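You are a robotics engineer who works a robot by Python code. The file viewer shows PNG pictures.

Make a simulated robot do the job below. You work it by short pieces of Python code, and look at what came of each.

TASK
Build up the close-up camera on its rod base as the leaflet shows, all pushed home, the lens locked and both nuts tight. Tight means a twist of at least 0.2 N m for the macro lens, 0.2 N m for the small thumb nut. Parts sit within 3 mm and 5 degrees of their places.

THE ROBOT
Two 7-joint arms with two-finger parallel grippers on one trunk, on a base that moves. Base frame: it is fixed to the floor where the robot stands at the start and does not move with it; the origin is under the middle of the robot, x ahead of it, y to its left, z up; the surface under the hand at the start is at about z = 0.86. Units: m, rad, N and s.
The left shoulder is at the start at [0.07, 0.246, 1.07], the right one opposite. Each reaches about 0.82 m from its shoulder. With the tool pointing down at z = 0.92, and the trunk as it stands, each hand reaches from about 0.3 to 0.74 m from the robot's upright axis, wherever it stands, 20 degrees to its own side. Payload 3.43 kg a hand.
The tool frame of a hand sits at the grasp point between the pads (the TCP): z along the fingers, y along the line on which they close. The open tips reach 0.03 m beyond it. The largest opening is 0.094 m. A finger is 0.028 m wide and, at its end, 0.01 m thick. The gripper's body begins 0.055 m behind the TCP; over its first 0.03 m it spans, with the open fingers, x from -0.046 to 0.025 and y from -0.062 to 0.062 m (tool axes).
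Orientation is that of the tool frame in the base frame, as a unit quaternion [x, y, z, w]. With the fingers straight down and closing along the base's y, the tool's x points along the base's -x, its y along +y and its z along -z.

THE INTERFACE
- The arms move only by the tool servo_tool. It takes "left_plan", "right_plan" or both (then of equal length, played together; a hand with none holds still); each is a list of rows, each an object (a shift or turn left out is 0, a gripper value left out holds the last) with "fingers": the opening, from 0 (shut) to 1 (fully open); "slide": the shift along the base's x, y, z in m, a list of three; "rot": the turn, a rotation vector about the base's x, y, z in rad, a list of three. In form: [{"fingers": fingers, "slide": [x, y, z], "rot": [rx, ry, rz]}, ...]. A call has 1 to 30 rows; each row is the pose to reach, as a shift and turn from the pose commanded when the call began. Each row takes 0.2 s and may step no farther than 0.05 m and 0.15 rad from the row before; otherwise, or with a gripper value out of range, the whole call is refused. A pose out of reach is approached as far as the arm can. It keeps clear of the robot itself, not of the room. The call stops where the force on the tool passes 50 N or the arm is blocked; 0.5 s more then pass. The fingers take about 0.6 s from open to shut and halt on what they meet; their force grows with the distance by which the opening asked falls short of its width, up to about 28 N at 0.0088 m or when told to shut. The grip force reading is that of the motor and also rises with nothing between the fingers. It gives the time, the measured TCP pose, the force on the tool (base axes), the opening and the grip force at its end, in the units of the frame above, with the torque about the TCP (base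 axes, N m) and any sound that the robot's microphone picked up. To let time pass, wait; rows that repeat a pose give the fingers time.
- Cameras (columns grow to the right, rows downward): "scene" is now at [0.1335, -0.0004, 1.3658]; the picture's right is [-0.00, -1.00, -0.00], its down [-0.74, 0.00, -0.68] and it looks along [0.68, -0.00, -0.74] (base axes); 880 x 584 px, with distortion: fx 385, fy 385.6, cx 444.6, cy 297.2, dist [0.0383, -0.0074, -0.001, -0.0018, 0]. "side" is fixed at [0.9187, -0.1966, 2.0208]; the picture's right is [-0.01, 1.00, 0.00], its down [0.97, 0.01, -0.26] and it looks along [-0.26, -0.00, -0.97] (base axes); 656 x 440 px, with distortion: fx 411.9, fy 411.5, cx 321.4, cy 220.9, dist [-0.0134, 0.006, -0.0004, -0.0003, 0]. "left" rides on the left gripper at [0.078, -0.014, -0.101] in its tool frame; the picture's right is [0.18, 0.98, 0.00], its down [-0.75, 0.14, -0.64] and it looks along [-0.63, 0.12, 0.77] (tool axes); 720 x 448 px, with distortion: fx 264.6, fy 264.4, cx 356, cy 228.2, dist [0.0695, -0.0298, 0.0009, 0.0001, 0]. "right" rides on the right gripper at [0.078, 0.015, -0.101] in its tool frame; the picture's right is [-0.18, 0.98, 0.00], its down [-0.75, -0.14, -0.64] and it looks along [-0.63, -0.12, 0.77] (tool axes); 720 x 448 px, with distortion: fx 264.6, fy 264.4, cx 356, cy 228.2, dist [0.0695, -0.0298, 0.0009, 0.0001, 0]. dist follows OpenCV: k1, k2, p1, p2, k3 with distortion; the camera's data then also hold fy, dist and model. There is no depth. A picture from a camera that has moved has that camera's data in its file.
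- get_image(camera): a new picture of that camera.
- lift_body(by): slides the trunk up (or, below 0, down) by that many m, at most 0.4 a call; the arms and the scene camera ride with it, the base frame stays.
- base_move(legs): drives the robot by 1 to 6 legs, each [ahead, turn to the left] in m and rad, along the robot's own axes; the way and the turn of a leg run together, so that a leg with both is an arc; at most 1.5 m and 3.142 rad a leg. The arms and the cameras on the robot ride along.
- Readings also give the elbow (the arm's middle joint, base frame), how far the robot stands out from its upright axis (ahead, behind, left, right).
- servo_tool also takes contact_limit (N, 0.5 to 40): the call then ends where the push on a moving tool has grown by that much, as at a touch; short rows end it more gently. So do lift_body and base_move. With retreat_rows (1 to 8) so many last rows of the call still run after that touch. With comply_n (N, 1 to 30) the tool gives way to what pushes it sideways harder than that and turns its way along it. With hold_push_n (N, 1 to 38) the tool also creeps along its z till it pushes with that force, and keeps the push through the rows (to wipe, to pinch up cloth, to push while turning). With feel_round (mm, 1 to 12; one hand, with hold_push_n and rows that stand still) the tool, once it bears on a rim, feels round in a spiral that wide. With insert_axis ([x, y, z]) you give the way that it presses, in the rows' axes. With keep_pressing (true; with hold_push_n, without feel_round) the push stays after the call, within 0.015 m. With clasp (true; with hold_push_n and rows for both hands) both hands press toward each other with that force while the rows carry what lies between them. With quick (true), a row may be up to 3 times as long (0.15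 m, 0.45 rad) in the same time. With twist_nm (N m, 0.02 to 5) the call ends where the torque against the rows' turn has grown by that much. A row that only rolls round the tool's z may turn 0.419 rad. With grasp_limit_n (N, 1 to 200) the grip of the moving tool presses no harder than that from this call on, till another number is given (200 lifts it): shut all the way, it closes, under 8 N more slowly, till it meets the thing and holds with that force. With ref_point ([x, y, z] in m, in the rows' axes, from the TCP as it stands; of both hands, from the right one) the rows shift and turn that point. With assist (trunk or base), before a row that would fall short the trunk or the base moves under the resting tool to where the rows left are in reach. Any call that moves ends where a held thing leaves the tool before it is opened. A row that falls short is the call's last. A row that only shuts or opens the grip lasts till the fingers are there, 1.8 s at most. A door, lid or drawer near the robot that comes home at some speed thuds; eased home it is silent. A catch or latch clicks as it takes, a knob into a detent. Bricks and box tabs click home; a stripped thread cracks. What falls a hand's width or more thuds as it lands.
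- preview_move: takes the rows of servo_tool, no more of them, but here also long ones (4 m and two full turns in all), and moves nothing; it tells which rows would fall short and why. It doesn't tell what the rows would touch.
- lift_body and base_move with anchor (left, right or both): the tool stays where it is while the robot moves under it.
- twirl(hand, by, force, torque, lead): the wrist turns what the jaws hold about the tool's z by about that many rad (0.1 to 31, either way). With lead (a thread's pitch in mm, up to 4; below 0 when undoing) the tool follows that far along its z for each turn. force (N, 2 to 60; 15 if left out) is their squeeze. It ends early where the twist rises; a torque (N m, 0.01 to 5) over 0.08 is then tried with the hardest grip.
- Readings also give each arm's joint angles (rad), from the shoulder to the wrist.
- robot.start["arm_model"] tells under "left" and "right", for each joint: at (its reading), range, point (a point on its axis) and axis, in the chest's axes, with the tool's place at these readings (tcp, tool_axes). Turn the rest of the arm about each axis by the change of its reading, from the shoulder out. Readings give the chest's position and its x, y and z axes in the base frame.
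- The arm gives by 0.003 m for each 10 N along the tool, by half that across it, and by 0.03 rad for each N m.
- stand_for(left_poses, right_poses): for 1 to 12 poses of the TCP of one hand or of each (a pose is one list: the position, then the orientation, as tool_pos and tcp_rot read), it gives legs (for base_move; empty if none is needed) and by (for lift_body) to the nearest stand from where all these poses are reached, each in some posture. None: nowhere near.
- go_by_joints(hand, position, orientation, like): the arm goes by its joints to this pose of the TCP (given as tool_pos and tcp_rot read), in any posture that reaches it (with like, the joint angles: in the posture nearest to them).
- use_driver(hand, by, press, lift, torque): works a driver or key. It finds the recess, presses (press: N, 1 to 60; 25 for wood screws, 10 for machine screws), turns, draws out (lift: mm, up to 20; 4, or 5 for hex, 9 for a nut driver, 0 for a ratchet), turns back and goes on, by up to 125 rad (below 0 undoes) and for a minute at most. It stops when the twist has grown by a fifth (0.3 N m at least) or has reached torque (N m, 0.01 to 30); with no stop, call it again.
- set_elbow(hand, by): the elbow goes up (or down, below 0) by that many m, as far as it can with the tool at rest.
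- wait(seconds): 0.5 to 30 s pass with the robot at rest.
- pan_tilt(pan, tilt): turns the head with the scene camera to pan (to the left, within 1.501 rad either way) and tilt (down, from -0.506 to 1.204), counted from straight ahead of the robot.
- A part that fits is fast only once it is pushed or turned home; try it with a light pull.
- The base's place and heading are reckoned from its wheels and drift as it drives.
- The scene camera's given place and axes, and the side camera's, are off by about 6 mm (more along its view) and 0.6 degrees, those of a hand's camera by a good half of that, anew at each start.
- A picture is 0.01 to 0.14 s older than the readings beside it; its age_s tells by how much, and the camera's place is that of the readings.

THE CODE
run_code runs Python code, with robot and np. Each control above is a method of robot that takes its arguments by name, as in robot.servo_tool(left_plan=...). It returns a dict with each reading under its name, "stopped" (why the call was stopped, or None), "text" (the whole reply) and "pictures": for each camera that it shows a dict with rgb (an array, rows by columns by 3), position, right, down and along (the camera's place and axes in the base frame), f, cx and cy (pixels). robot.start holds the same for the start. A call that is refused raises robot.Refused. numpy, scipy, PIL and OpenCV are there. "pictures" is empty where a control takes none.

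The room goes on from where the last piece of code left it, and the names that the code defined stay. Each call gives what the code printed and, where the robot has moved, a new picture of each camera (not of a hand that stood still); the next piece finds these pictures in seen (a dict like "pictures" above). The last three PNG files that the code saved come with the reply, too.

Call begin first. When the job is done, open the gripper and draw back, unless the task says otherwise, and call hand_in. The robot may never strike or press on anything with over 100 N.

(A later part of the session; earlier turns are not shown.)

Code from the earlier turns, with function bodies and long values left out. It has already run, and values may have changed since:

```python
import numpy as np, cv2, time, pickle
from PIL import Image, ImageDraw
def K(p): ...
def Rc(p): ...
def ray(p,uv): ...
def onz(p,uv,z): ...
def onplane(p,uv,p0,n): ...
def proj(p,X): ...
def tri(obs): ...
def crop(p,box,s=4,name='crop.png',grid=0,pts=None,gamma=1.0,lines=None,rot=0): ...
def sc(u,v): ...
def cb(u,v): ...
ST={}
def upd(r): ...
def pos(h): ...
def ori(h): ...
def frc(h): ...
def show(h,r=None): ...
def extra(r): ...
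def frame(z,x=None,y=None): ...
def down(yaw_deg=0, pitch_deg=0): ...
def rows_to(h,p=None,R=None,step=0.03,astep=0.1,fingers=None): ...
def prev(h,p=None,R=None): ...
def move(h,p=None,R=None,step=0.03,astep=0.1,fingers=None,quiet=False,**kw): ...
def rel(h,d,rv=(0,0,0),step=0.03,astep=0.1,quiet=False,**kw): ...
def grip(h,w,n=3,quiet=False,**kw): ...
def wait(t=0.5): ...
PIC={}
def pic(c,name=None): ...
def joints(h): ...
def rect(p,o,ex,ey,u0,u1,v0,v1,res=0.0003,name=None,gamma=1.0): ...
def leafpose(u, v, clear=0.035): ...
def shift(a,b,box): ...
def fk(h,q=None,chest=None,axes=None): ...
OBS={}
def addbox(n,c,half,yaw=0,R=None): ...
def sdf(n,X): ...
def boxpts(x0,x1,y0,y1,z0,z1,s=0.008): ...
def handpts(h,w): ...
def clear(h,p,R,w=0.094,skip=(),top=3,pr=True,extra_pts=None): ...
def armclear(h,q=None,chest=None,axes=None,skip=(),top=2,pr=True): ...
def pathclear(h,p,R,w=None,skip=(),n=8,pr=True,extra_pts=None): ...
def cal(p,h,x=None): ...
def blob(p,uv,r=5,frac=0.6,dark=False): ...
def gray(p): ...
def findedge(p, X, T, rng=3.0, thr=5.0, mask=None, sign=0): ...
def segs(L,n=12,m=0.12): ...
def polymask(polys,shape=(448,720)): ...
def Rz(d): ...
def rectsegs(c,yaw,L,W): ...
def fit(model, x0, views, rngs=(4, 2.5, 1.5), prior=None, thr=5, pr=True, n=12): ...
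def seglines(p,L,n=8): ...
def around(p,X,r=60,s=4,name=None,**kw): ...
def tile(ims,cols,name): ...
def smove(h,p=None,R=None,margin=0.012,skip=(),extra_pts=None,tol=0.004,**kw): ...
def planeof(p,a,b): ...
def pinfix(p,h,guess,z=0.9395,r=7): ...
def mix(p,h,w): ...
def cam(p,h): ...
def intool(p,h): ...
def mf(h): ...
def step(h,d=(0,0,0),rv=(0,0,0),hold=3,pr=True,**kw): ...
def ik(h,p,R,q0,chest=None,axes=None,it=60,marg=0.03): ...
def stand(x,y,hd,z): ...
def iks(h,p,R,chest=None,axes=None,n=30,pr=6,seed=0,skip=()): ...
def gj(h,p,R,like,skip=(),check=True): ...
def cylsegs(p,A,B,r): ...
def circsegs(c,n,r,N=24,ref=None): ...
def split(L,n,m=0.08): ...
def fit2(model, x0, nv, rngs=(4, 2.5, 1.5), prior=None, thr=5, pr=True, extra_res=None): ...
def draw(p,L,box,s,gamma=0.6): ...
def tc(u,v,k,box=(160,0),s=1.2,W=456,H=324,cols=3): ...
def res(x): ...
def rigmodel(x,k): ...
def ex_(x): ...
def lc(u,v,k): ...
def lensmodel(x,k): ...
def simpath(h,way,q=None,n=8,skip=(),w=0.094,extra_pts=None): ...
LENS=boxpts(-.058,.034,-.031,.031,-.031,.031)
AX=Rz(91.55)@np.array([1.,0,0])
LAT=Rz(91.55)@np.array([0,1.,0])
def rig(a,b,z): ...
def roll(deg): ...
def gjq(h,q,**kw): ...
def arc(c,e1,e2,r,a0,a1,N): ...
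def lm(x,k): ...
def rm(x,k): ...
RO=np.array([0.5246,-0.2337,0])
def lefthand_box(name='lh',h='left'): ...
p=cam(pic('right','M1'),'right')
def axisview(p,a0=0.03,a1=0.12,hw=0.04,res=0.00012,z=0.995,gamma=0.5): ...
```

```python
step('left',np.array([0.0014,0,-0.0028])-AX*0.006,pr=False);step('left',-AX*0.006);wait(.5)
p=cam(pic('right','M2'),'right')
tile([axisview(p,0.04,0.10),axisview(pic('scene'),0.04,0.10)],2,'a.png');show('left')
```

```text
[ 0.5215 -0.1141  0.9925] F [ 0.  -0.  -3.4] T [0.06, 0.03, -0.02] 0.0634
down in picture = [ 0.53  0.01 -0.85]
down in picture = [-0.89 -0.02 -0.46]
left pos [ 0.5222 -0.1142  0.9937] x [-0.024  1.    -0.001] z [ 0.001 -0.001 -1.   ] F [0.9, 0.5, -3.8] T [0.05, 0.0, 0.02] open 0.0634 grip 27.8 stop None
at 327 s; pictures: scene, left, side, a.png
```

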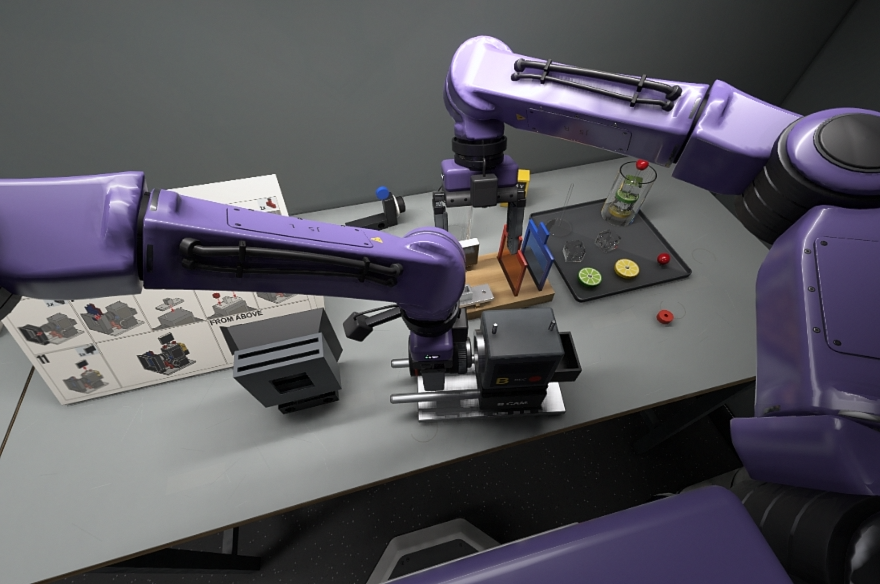

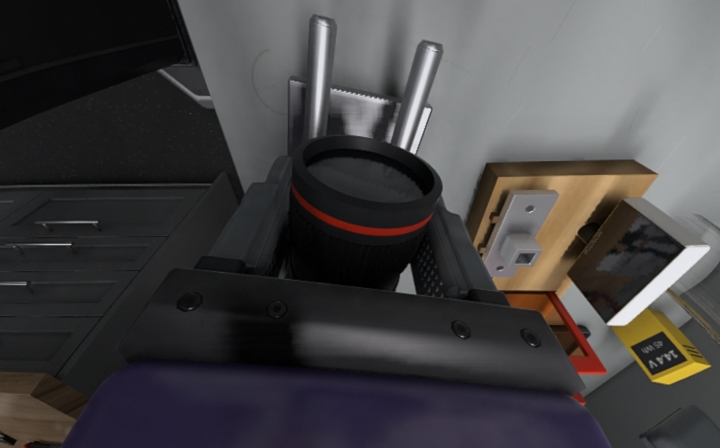

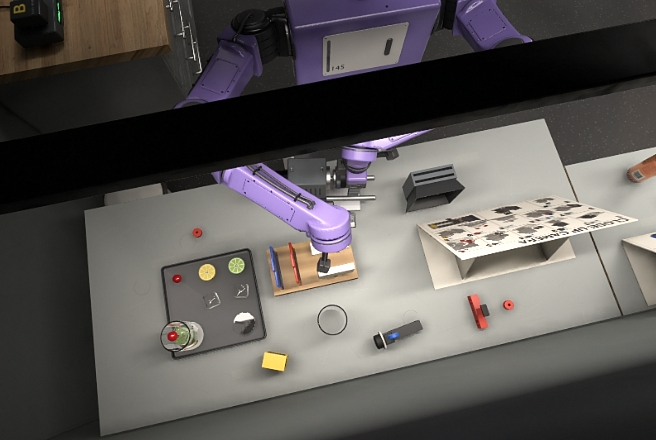

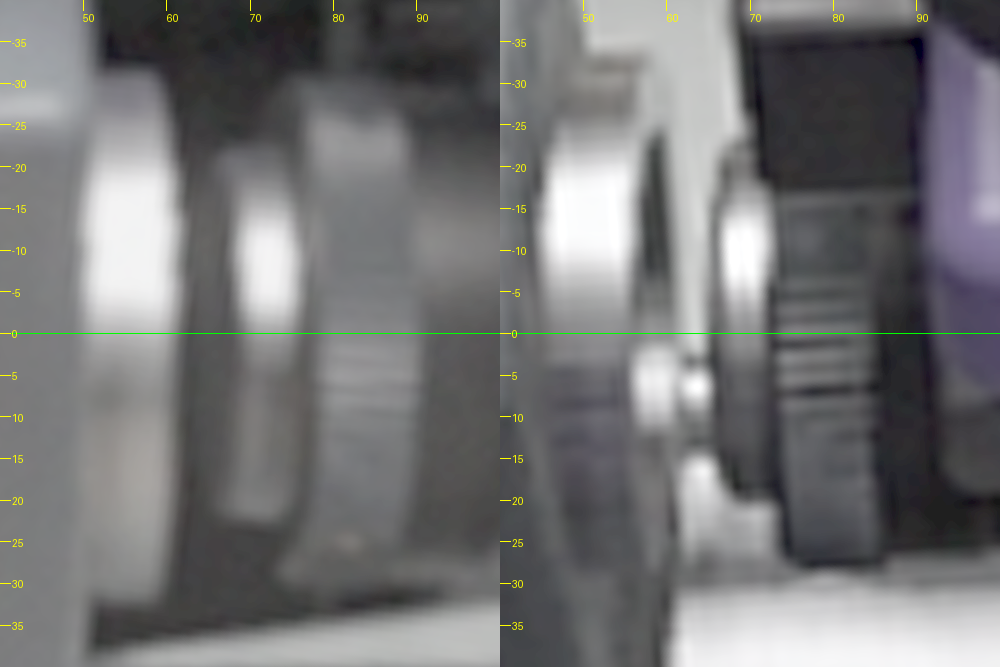

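```python
wait(1);F0=mf('left').copy();print(F0)
def rigc(p): d=np.array(p)-RO;return np.array([d@AX,d@LAT,d[2]])
step('left',-AX*0.003+[0.0004,0,0.0002],pr=False)
for i in range(13):
    step('left',-AX*0.001)
    if (mf('left')-F0)@AX>3.5 or np.linalg.norm(mf('left')-F0)>6: break
print(rigc(pos('left')))
p=cam(pic('right','M3'),'right')
tile([axisview(p,0.04,0.10),axisview(pic('scene'),0.04,0.10)],2,'a.png')
```

```text
[ 0.32 -0.22 -3.43]
[ 0.5222 -0.1178  0.9937] F [-0.2  0.1 -3.7] T [0.03, 0.04, 0.0] 0.0634
[ 0.5209 -0.1194  0.9928] F [ 0.4 -0.1 -3.7] T [0.07, 0.05, 0.01] 0.0634
[ 0.5215 -0.1199  0.9932] F [-0.1  0.2 -3.5] T [0.04, 0.01, 0.01] 0.0634
[ 0.5227 -0.1204  0.993 ] F [ 0.1 -0.1 -3.3] T [0.01, -0.02, 0.03] 0.0634
[ 0.5225 -0.1224  0.9926] F [ 0.2 -0.1 -3.6] T [0.01, -0.01, 0.04] 0.0634
[ 0.5218 -0.1242  0.9931] F [ 0.4  0.1 -3.7] T [0.0, 0.04, 0.01] 0.0634
[ 0.522  -0.1235  0.993 ] F [ 0.4  0.  -3.9] T [0.03, 0.01, 0.01] 0.0634
[ 0.5221 -0.1234  0.9925] F [-0.4 -0.4 -3.6] T [0.04, 0.01, 0.02] 0.0634
[ 0.5227 -0.1252  0.9922] F [ 0.5  0.6 -4.1] T [0.08, 0.0, 0.03] 0.0634
[ 0.5218 -0.1274  0.9942] F [ 0.1 -0.1 -3.2] T [0.01, 0.01, -0.01] 0.0634
[ 0.5227 -0.1285  0.9935] F [ 0.4  1.1 -4.4] T [-0.07, -0.02, -0.02] 0.0634
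[ 0.5224 -0.129   0.9934] F [-0.1  2.6 -3.2] T [0.11, 0.02, 0.08] 0.0634
[ 0.5224 -0.1282  0.9935] F [-0.2  4.1 -4.7] T [-0.03, -0.02, -0.01] 0.0634
[ 0.1055 -0.0007  0.9935]
down in picture = [ 0.53  0.01 -0.85]
down in picture = [-0.89 -0.02 -0.46]
at 341 s; pictures: scene, left, side, a.png
```

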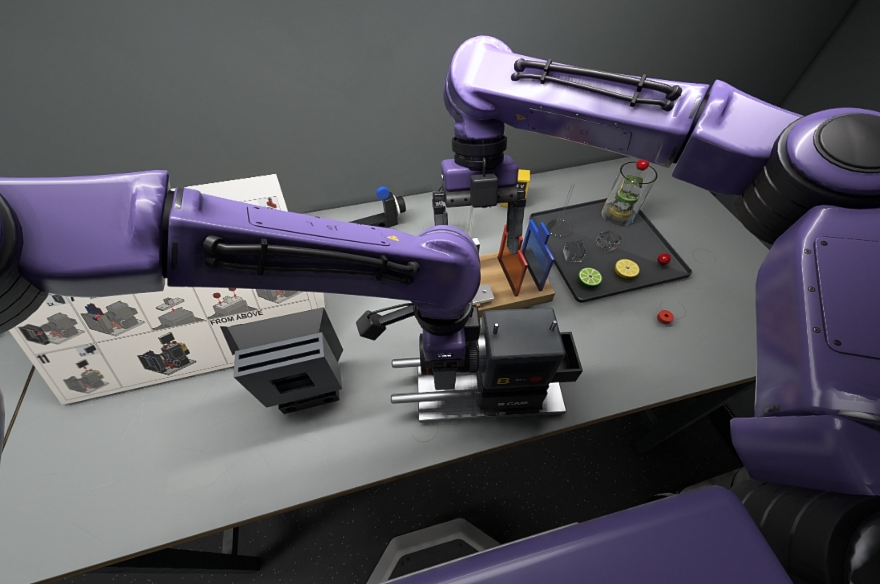

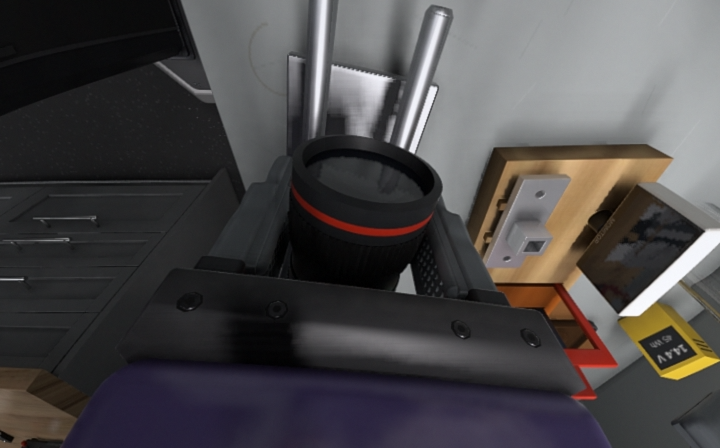

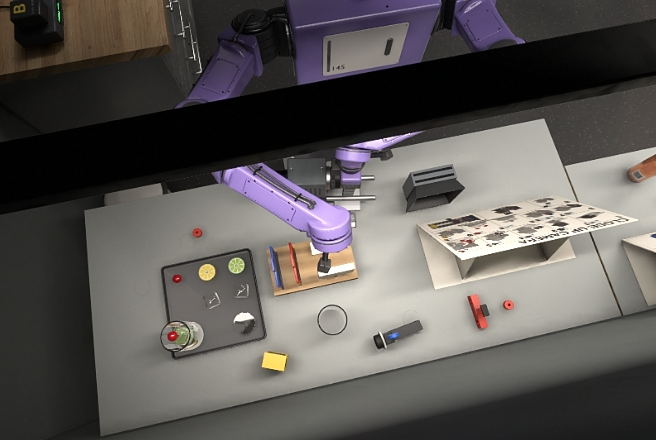

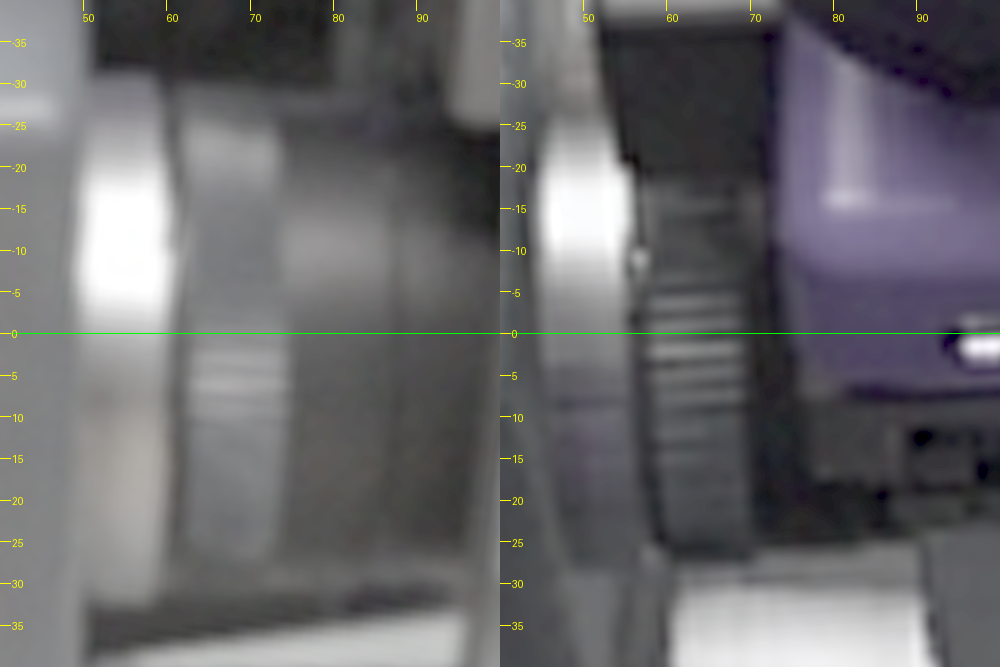

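```python
lefthand_box()
for n,c,hf in[('body',rig(0,0,0.988),[0.05,0.04,0.058]),('pocket',rig(-0.07,0,0.97),[0.02,0.032,0.03]),('mount',rig(0.055,0,0.995),[0.006,0.032,0.032]),('studF',rig(0.038,0,1.055),[0.003,0.003,0.011]),('studR',rig(-0.038,0,1.055),[0.003,0.003,0.011])]: addbox(n,c,hf,91.55)
OBS.pop('studs',None)
Rp=down(91.55,20);zp=Rp.as_matrix()[:,2]
tip=rig(0.003,0,1.050)
smove('right',[0.63,-0.28,1.13],down(130,20),fingers=0,quiet=True)
smove('right',tip-0.06*zp,Rp,quiet=True);joints('right');clear('right',tip-0.03*zp,Rp,0,top=4)
r=move('right',tip-0.02*zp,Rp,step=0.003,contact_limit=4);print(rigc(pos('right')+0.03*zp));print(ST['left_wrist_force'])
```

```text
right [2.327, 1.408, 1.084, 2.417, -0.695, -1.595, 0.066] elbow [0.3809, -0.6138, 1.2488] chest [0.139, -0.1269, 1.2092]
clear [(-0.0008, 'finger', 'body'), (0.0144, 'finger', 'studR'), (0.0188, 'finger', 'studF'), (0.0388, 'body', 'lh')]
  >> right joints allow a turn about the tool's z of: [3.142, -2.967] | stopped in row 13 (right hand): the force on the tool changed by as much as was asked; the commanded pose now lies on the row's line, as far along as the tool got
right pos [ 0.5246 -0.2406  1.078 ] x [ 0.028 -0.94  -0.339] z [-0.006  0.339 -0.941] F [0.7, 0.3, 1.3] T [0.01, 0.02, 0.0] open 0.0001 grip 20.9 stop stopped in row 13 (right hand): the force on the tool changed by as much as was asked; the commanded pose now lies on the row's line, as far along as the tool got
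[0.0034 0.0002 1.0498]
[0.4, 3.0, -3.3]
at 349 s; pictures: scene, right, side
```

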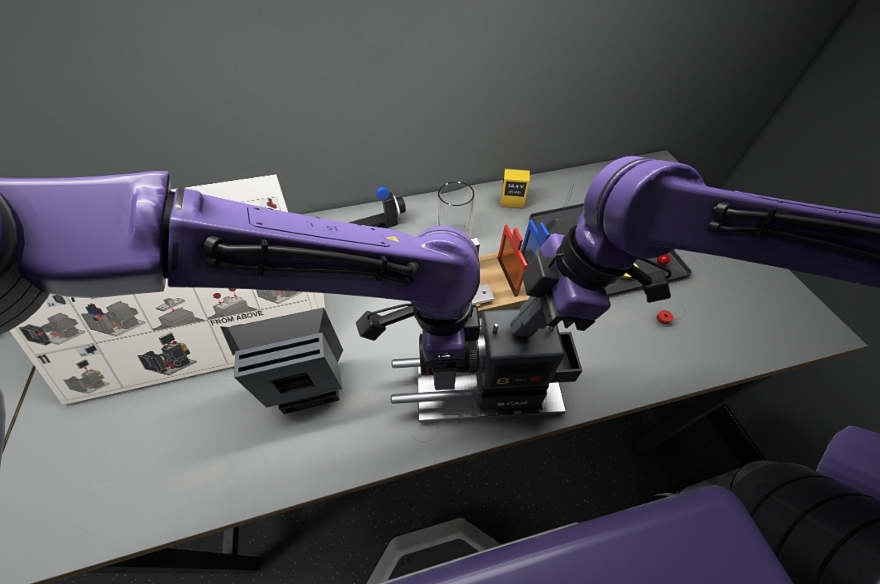

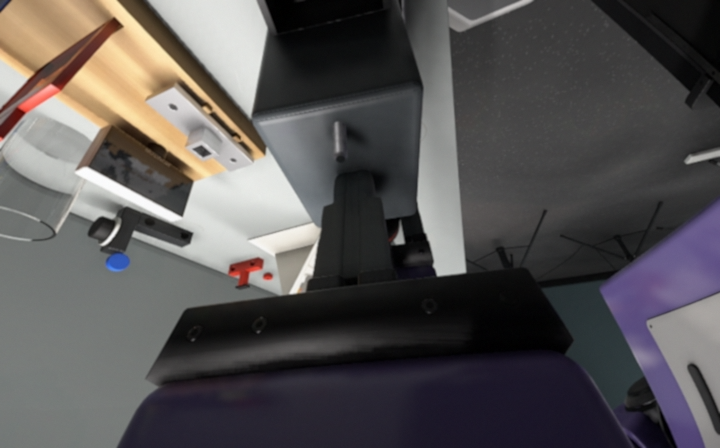

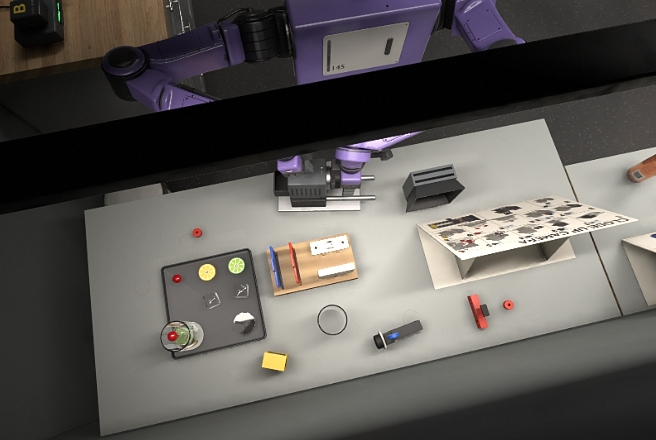

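```python
for i in range(8):
    step('right',zp*0.0012,pr=False)
    if mf('right')[2]>17: break
print('right',mf('right'),'left',ST['left_wrist_force'])
step('left',-AX*0.001)
LAXIS=pos('left')+[0,0,0.002]
def twist(h,deg,axis,pivot,d=(0,0,0),hold=3,n=1,**kw):
    rv=np.array(axis)*np.radians(deg)
    rows=[{'rot':(rv*(i+1)/n).tolist(),'slide':(np.array(d,float)*(i+1)/n).tolist()} for i in range(n)];rows+=[rows[-1]]*hold
    ST.pop(h+'_mean force',None)
    r=upd(robot.servo_tool(**{h+'_plan':rows},ref_point=(np.array(pivot)-pos(h)).tolist(),**kw))
    known=('time_s','left_','right_','trunk travel','robot x','stands out','chest ','head pan','left joints','right joints')
    L=[l for l in r['text'].split('\n') if l.strip() and not l.startswith(known)]
    T=np.array(ST[h+'_ft_torque'])+np.cross(pos(h)-np.array(pivot),mf(h))
    return r,T,L
def rollnow(h='left'):
    z=ori(h).as_matrix()[:,2];return np.degrees(np.arctan2(-z@LAT,-z[2]))
for i in range(8):
    r,T,L=twist('left',4,-AX,LAXIS)
    print('%.1f'%rollnow(),rigc(pos('left')),'F',mf('left').round(1),'Tax %.2f'%(T@AX),T.round(2),'R',ST['right_wrist_force'],*L)
    if T@AX>0.3 or L or np.linalg.norm(mf('left')-F0)>14: break
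```

```text
right [-1.39 -6.09 19.49] left [1.3, 4.8, -4.6]
[ 0.5224 -0.1281  0.9933] F [ 2.4  6.5 -3.6] T [-0.17, -0.06, -0.11] 0.0634
4.2 [ 0.1055 -0.0006  0.9934] F [ 2.3  7.1 -6.5] Tax -0.02 [-0.11 -0.03 -0.05] R [-1.3, -7.2, 19.9]
8.3 [ 0.1055 -0.0006  0.9934] F [ 2.5  6.3 -5.9] Tax -0.00 [-0.11 -0.01  0.03] R [-1.3, -6.2, 18.0]
12.1 [ 0.1054 -0.0007  0.9934] F [ 2.4  6.8 -5.6] Tax 0.02 [0.03 0.03 0.25] R [-1.7, -6.7, 19.0]
15.9 [ 0.1054 -0.0008  0.9934] F [ 2.4  6.3 -5. ] Tax 0.02 [0.06 0.03 0.26] R [-1.7, -7.5, 19.8]
20.1 [ 0.1054 -0.0009  0.9935] F [ 2.3  6.2 -4.6] Tax 0.04 [0.04 0.04 0.21] R [-1.0, -7.3, 20.2]
24.2 [ 0.1053 -0.001   0.9935] F [ 2.7  4.3 -5.5] Tax 0.03 [-0.02  0.03  0.22] R [-1.6, -5.9, 19.0]
28.2 [ 0.1053 -0.0011  0.9936] F [ 2.   3.7 -5.8] Tax 0.04 [0.03 0.04 0.24] R [-2.4, -5.2, 19.4]
32.4 [ 0.1045 -0.0012  0.994 ] F [ 1.6  5.3 -4.6] Tax 0.03 [-0.21  0.02  0.25] R [-1.4, -5.4, 18.6]
at 363 s; pictures: scene, left, side
```

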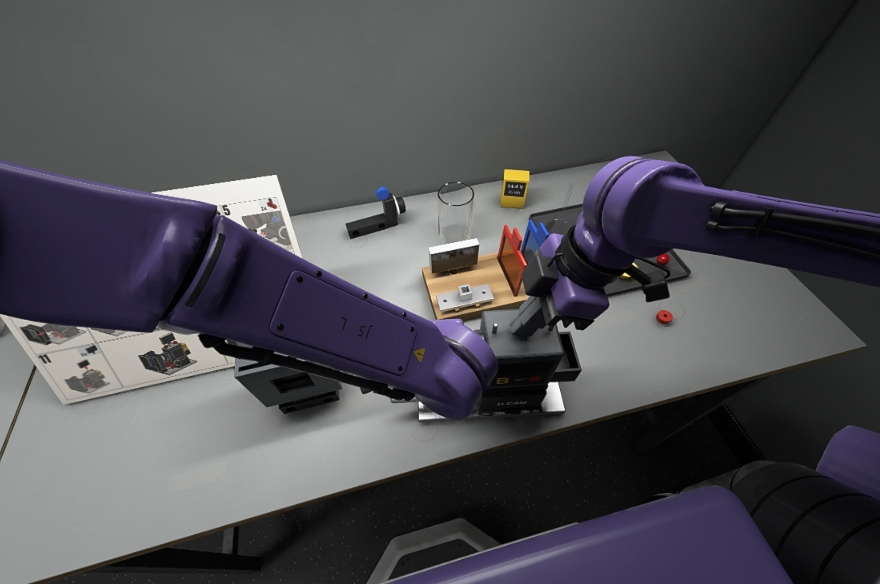

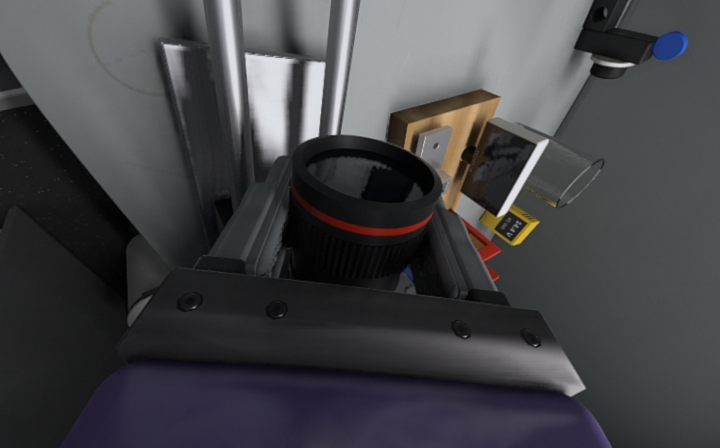

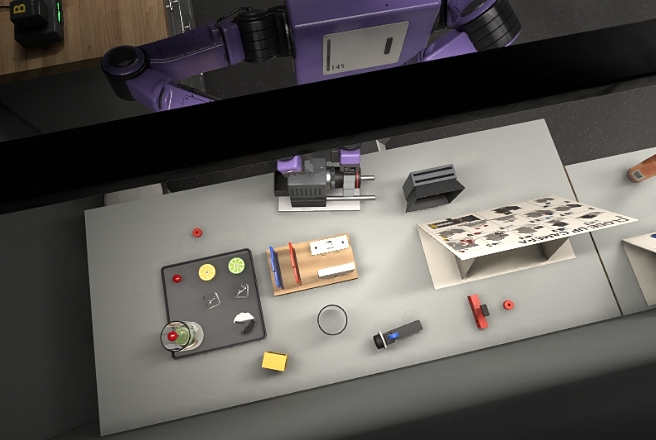

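```python
for i in range(7):
    r,T,L=twist('left',4,-AX,LAXIS)
    print('%.1f'%rollnow(),rigc(pos('left')),'F',mf('left').round(1),'Tax %.2f'%(T@AX),T.round(2),'R',ST['right_wrist_force'],*L)
    if T@AX>0.3 or L or np.linalg.norm(mf('left')-F0)>14: break
joints('left')
```

```text
36.2 [ 0.1045 -0.0013  0.9941] F [ 2.   4.6 -4.2] Tax 0.06 [-0.2   0.05  0.24] R [-1.8, -5.2, 20.0]
40.3 [ 0.1045 -0.0014  0.9942] F [ 3.4  4.3 -3.5] Tax 0.04 [-0.03  0.04  0.28] R [-1.2, -5.7, 18.2]
44.2 [ 0.1044 -0.0015  0.9943] F [ 3.2  4.3 -3.7] Tax 0.06 [-0.12  0.06  0.21] R [-1.5, -5.0, 19.4]
48.2 [ 0.1044 -0.0015  0.9944] F [ 3.3  4.4 -2.6] Tax 0.02 [-0.14  0.02  0.19] R [-1.5, -5.3, 18.5]
51.9 [ 0.1044 -0.0011  0.9945] F [ 1.9  4.8 -3.4] Tax 0.11 [-0.13  0.11  0.2 ] R [-1.3, -5.0, 19.1]
55.7 [ 0.1046 -0.0024  0.9938] F [ 2.1  4.7 -2.5] Tax 0.12 [-0.19  0.11  0.17] R [-1.4, -5.0, 19.8]
59.9 [ 0.1045 -0.0024  0.9939] F [ 0.7  4.6 -2.1] Tax 0.15 [-0.    0.15  0.26] R [0.7, -5.8, 18.4]
left [2.044, -0.199, 1.014, 2.15, -1.84, -1.765, 1.405] elbow [0.4227, 0.1019, 1.3204] chest [0.1365, -0.1286, 1.2083]
at 370 s; pictures: scene, left, side
```

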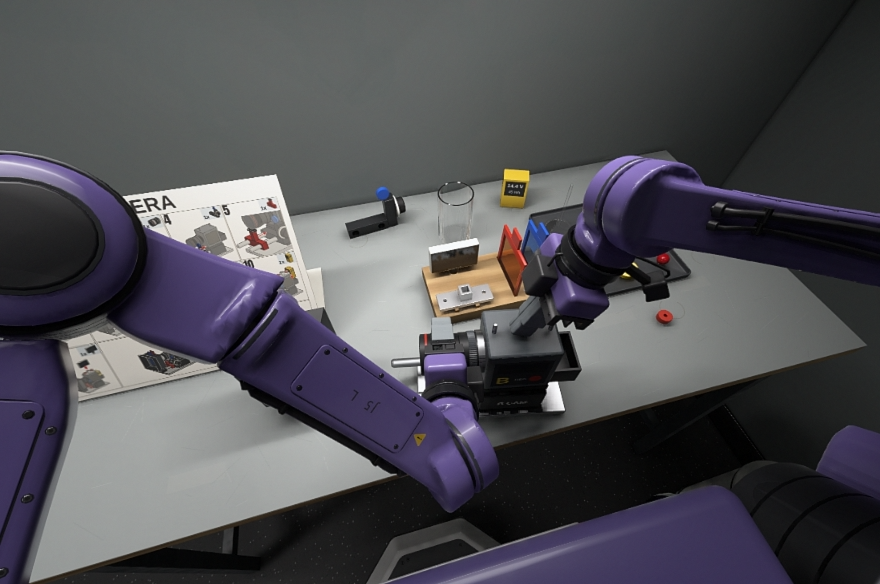

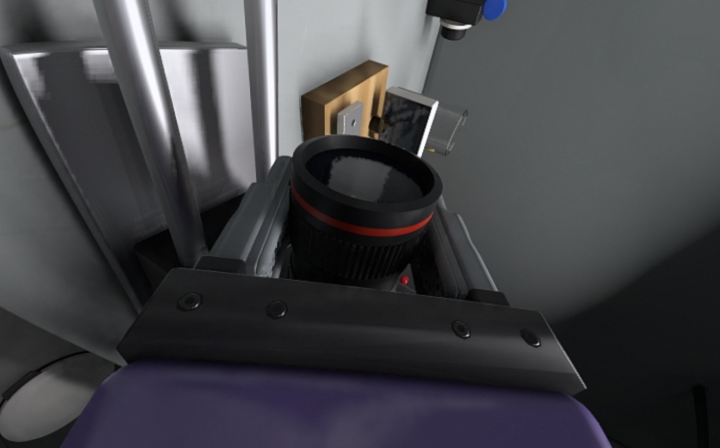

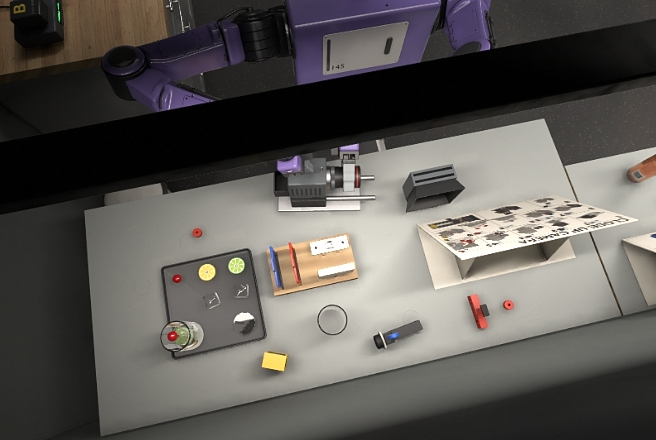

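```python
for i in range(8):
    r,T,L=twist('left',2,-AX,LAXIS)
    print('%.1f'%rollnow(),rigc(pos('left')),'F',mf('left').round(1),'Tax %.2f'%(T@AX),T.round(2),'R',ST['right_wrist_force'],*L)
    if T@AX>0.32 or L or np.linalg.norm(mf('left')-F0)>14: break
joints('left')
```

```text
61.9 [ 0.1045 -0.0024  0.994 ] F [ 0.7  5.4 -2.8] Tax 0.18 [0.08 0.18 0.25] R [-1.0, -5.5, 19.3]
63.6 [ 0.1045 -0.0024  0.9941] F [ 0.9  5.3 -4.4] Tax 0.18 [-0.2   0.18 -0.12] R [-1.1, -4.6, 18.6]
65.7 [ 0.1045 -0.0025  0.9942] F [ 1.   3.6 -4.8] Tax 0.17 [-0.17  0.17  0.23] R [-1.1, -5.1, 19.8]
67.7 [ 0.1044 -0.0025  0.9942] F [ 0.8  4.4 -4.6] Tax 0.20 [0.01 0.2  0.15] R [-2.4, -4.9, 20.9]
69.6 [ 0.1044 -0.0025  0.9943] F [ 0.3  4.8 -2.8] Tax 0.17 [0.05 0.18 0.24] R [-1.6, -5.1, 18.4]
71.8 [ 0.1041 -0.0008  0.9935] F [ 1.2  4.7 -3.6] Tax 0.24 [-0.34  0.23 -0.14] R [-1.7, -6.3, 19.1]
72.6 [ 0.1041 -0.0004  0.9936] F [ 1.5  4.4 -2. ] Tax 0.94 [-0.02  0.94  0.1 ] R [-1.0, -5.7, 19.8]
left [1.836, -0.206, 0.963, 2.124, -1.916, -2.182, 1.602] elbow [0.442, 0.1018, 1.2684] chest [0.1389, -0.1289, 1.2117]
at 377 s; pictures: scene, left, side
```

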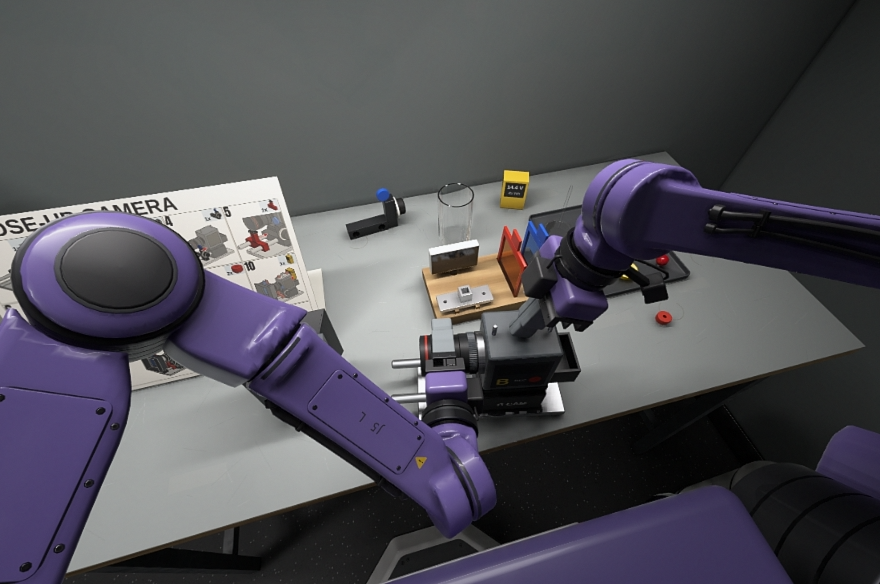

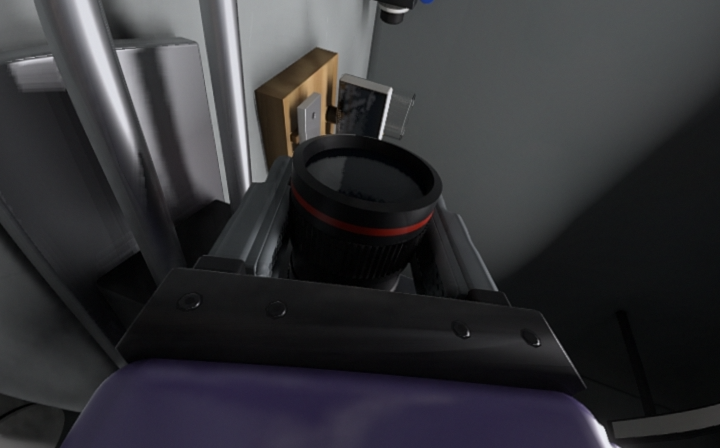

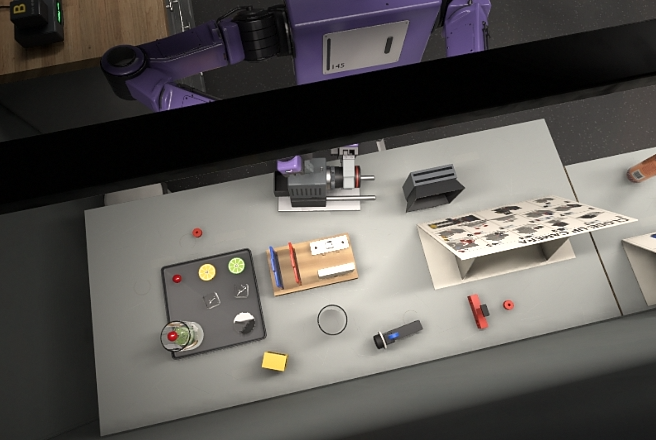

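```python
r,T,L=twist('left',-0.7,-AX,LAXIS);print('Tax',T@AX,*L)
for i in range(7):
    step('left',AX*0.0012)
    if mf('left')@AX<-4 or rigc(pos('left'))[0]>0.107: break
print(rigc(pos('left')))
```

```text
Tax 0.45984366417629824
[ 0.5221 -0.1295  0.9936] F [ 0.8  2.7 -3.5] T [-0.36, 0.79, -0.02] 0.0637
[ 0.5233 -0.1294  0.9933] F [ 0.3 -1.4 -4.7] T [-0.06, 0.73, 0.18] 0.0637
[ 0.5232 -0.1292  0.9933] F [ 0.5 -4.3 -1.6] T [-0.16, 0.37, 0.31] 0.0637
[ 0.1045 -0.0014  0.9933]
at 380 s; pictures: scene, side
```

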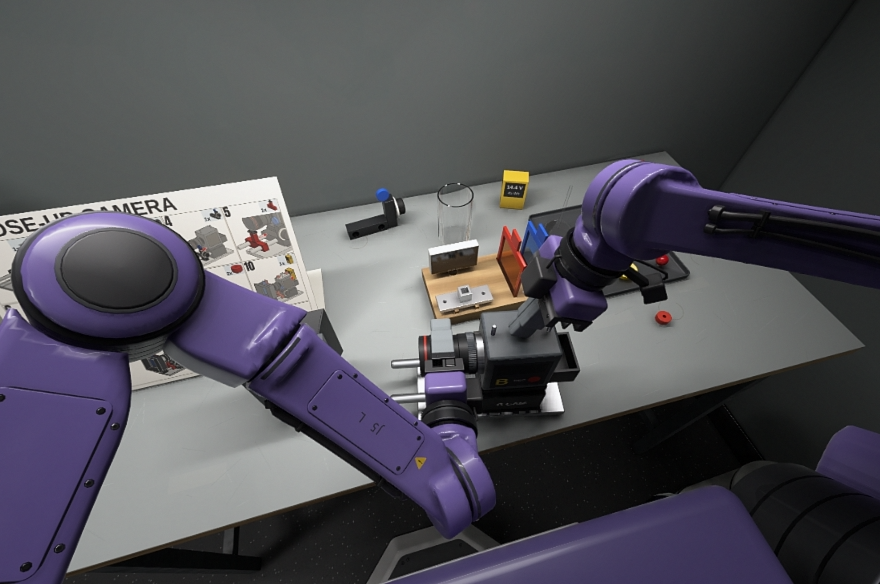

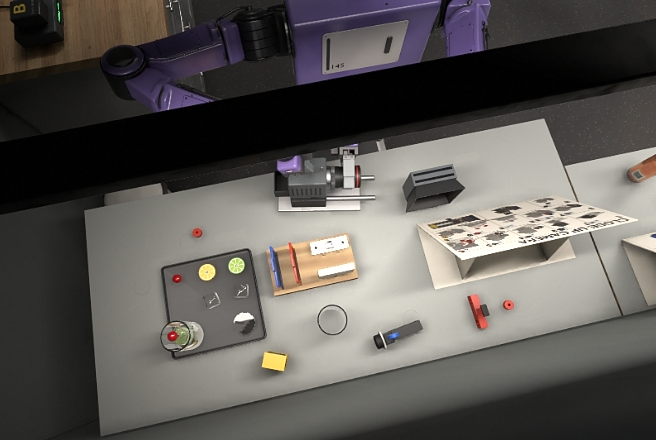

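```python
step('left',-AX*0.0014)
grip('left',0.088)
for k in range(3):
    r,T,L=twist('left',-24,-AX,LAXIS,n=6,hold=1);print('%.1f'%rollnow(),rigc(pos('left')),ST['left_wrist_force'],T.round(2),*L)
rel('left',[0,0,0.09],step=0.015)
rel('right',-zp*0.06,step=0.01)
addbox('lens',rig(0.098,0,0.995),[0.04,0.031,0.031],91.55);del OBS['lh']
smove('left',[0.50,0.0,1.13],down(-60),quiet=True,fingers=1)
smove('right',[0.60,-0.36,1.15],down(91.55),quiet=True,fingers=1)
```

```text
[ 0.5232 -0.1291  0.9933] F [-0.8 -2.6 -0.7] T [-0.36, 0.69, 0.02] 0.0637
  >> left joints allow a turn about the tool's z of: [1.222, -2.269]
left pos [ 0.5242 -0.1276  0.9955] x [-0.026  1.    -0.003] z [ 0.958  0.024 -0.286] F [0.4, 0.4, -0.3] T [-0.01, 0.02, 0.0] open 0.0876 grip 0.2 stop None
49.4 [ 0.106  -0.0028  0.9939] [0.3, -0.8, -1.1] [-0.   -0.01  0.02]
25.2 [ 0.1061 -0.0023  0.9937] [-0.1, 0.3, -0.9] [-0.04  0.    0.01]
1.5 [ 0.1055 -0.0018  0.9906] [0.4, -0.9, -0.4] [ 0.02  0.01 -0.  ]
  >> left joints allow a turn about the tool's z of: [4.014, -3.491]
left pos [ 0.5239 -0.129   1.0822] x [-0.028  1.    -0.   ] z [ 0.028  0.    -1.   ] F [-0.2, -0.7, 1.2] T [0.02, 0.02, 0.02] open 0.0876 grip 0.1 stop None
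  >> right joints allow a turn about the tool's z of: [2.967, -3.142]
right pos [ 0.5248 -0.2582  1.1251] x [ 0.024 -0.939 -0.344] z [-0.011  0.344 -0.939] F [-0.1, 0.4, -0.7] T [0.0, 0.0, 0.02] open 0.0001 grip 21.3 stop None
at 397 s; pictures: scene, right, left, side
```

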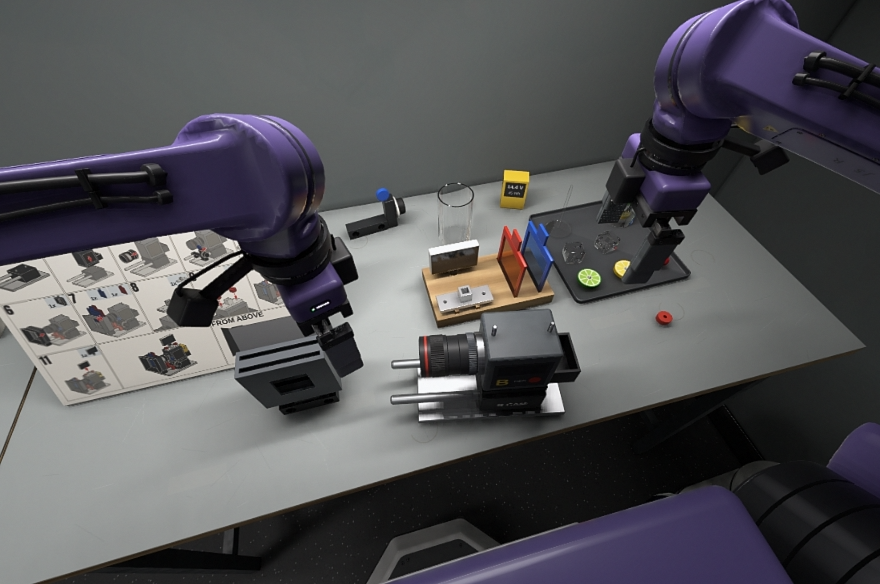

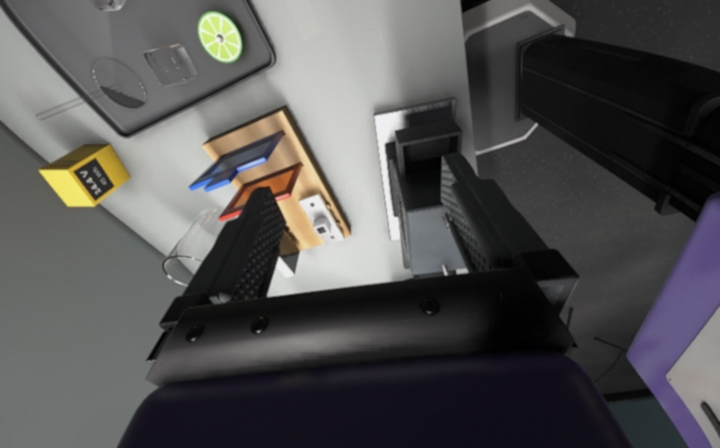

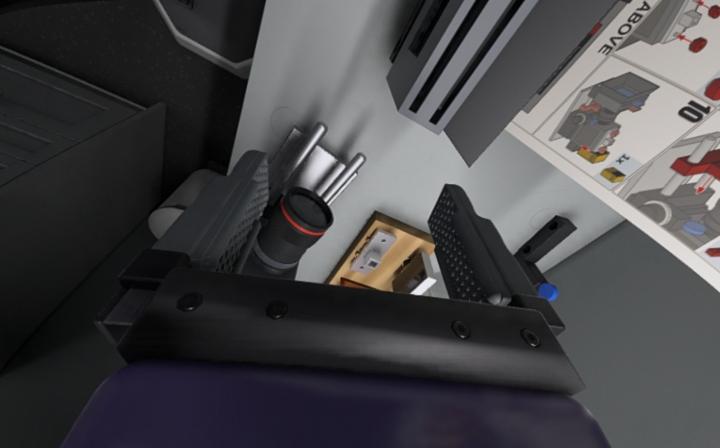

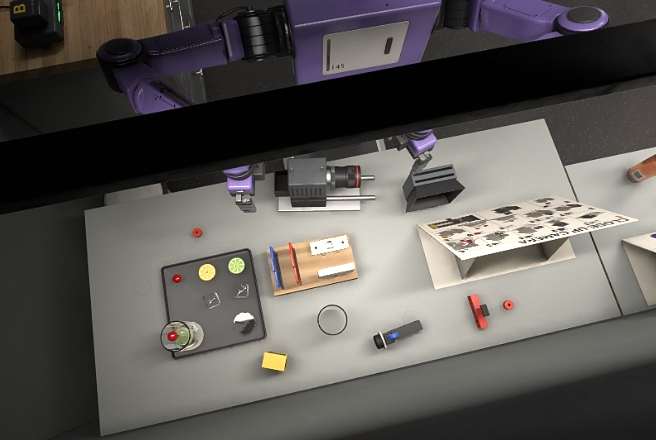

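```python
p=pic('scene');im=Image.fromarray(p['rgb']).resize((1320,876));d=ImageDraw.Draw(im)
for h in('left','right'):
    pts,t,M,ax=fk(h)
    for i in(3,4,5,6):
        c=(pts[i]-p['position'])@p['along']
        if c<0.05: continue
        u,v=proj(p,pts[i])*1.5
        d.ellipse([u-3,v-3,u+3,v+3],fill=(255,255,0))
    for P_ in np.linspace(pts[4],pts[5],4):
        v_=P_-p['position'];v_/=np.linalg.norm(v_);L=circsegs(P_,v_,0.055,30)
        if v_@p['along']>0.6: d.line([tuple(q) for q in proj(p,np.array(L).mean(1))*1.5],fill=(0,255,0))
    d.line([tuple(q) for q in proj(p,[pts[5]-0.05*ax[5],pts[5]+0.05*ax[5]])*1.5],fill=(255,0,0),width=2)
    print(h,ax[5]@(pts[4]-pts[5])/np.linalg.norm(pts[4]-pts[5]))
im.save('a.png')
```

```text
left 0.5000046602856494
right -0.5000475319337787
at 397 s; pictures: a.png
```

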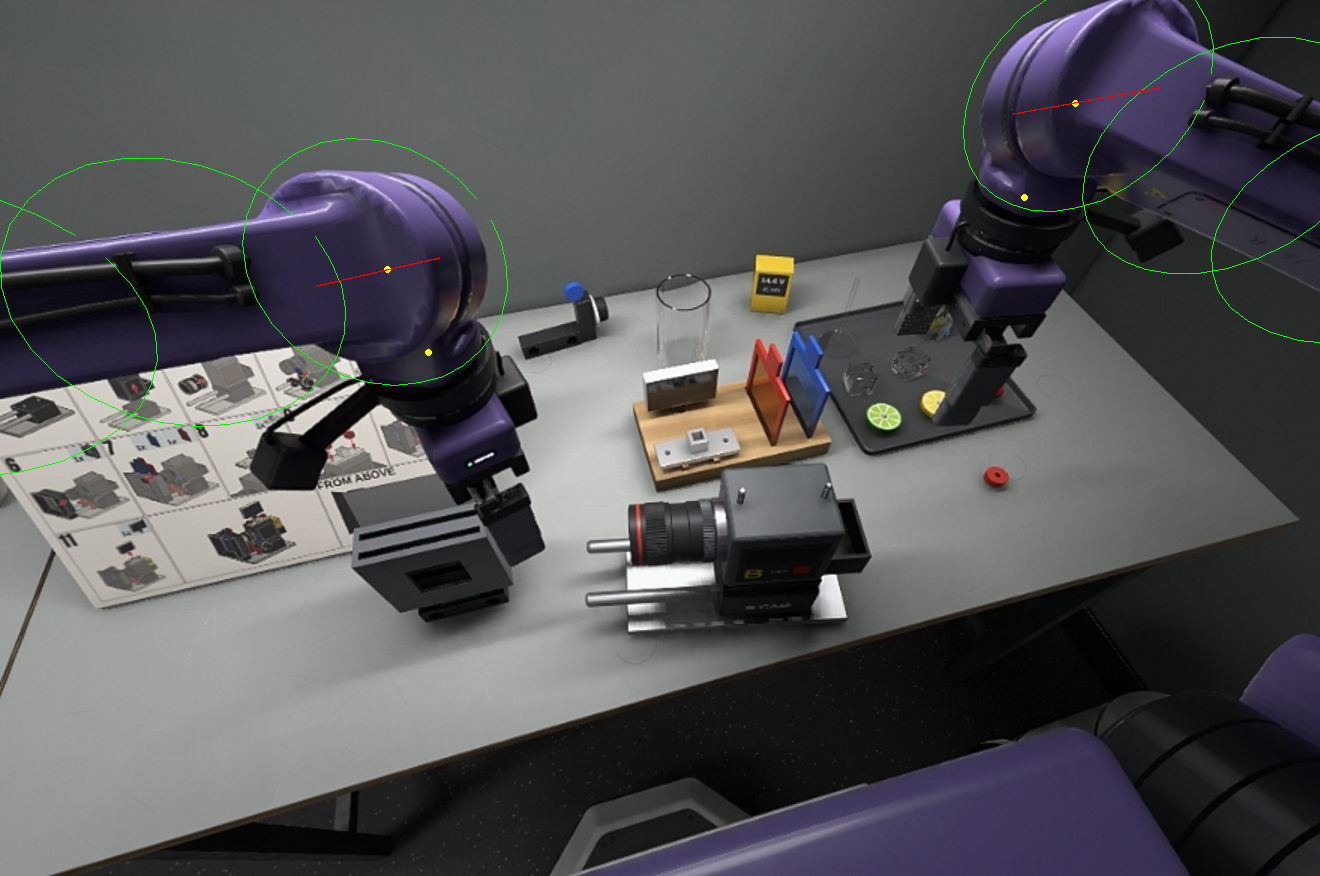

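```python
pr_=cam(pic('right','col1'),'right');pl_=cam(pic('left','col2'),'left')
def torobot(p,xyh):
    q=dict(p);M=Rz(np.degrees(xyh[2])).T;q['position']=M@(np.array(p['position'])-[xyh[0],xyh[1],0])
    for k in('right','down','along'): q[k]=M@np.array(p[k])
    return q
now=ST['robot x, y, heading']
A=torobot(pr_,now);Bv=torobot(cam(PIC['N8'],'left'),now);Cv=torobot(cam(PIC['r2'],'right'),[0,0,0]);Dv=torobot(cam(PIC['r3'],'right'),[0,0,0])
print(A['position'],Bv['position'],Dv['position'])
tile([crop(A,(460,0,720,448),1.6,None,gamma=0.4,grid=20),crop(Bv,(0,0,260,448),1.6,None,gamma=0.4,grid=20),crop(Dv,(290,150,440,300),3,None,gamma=0.4,grid=20)],3,'a.png')
```

```text
[ 0.3722 -0.4024  1.2545] [0.3878 0.0642 1.1569] [ 0.5979 -0.2269  1.1624]
at 397 s; pictures: a.png
```

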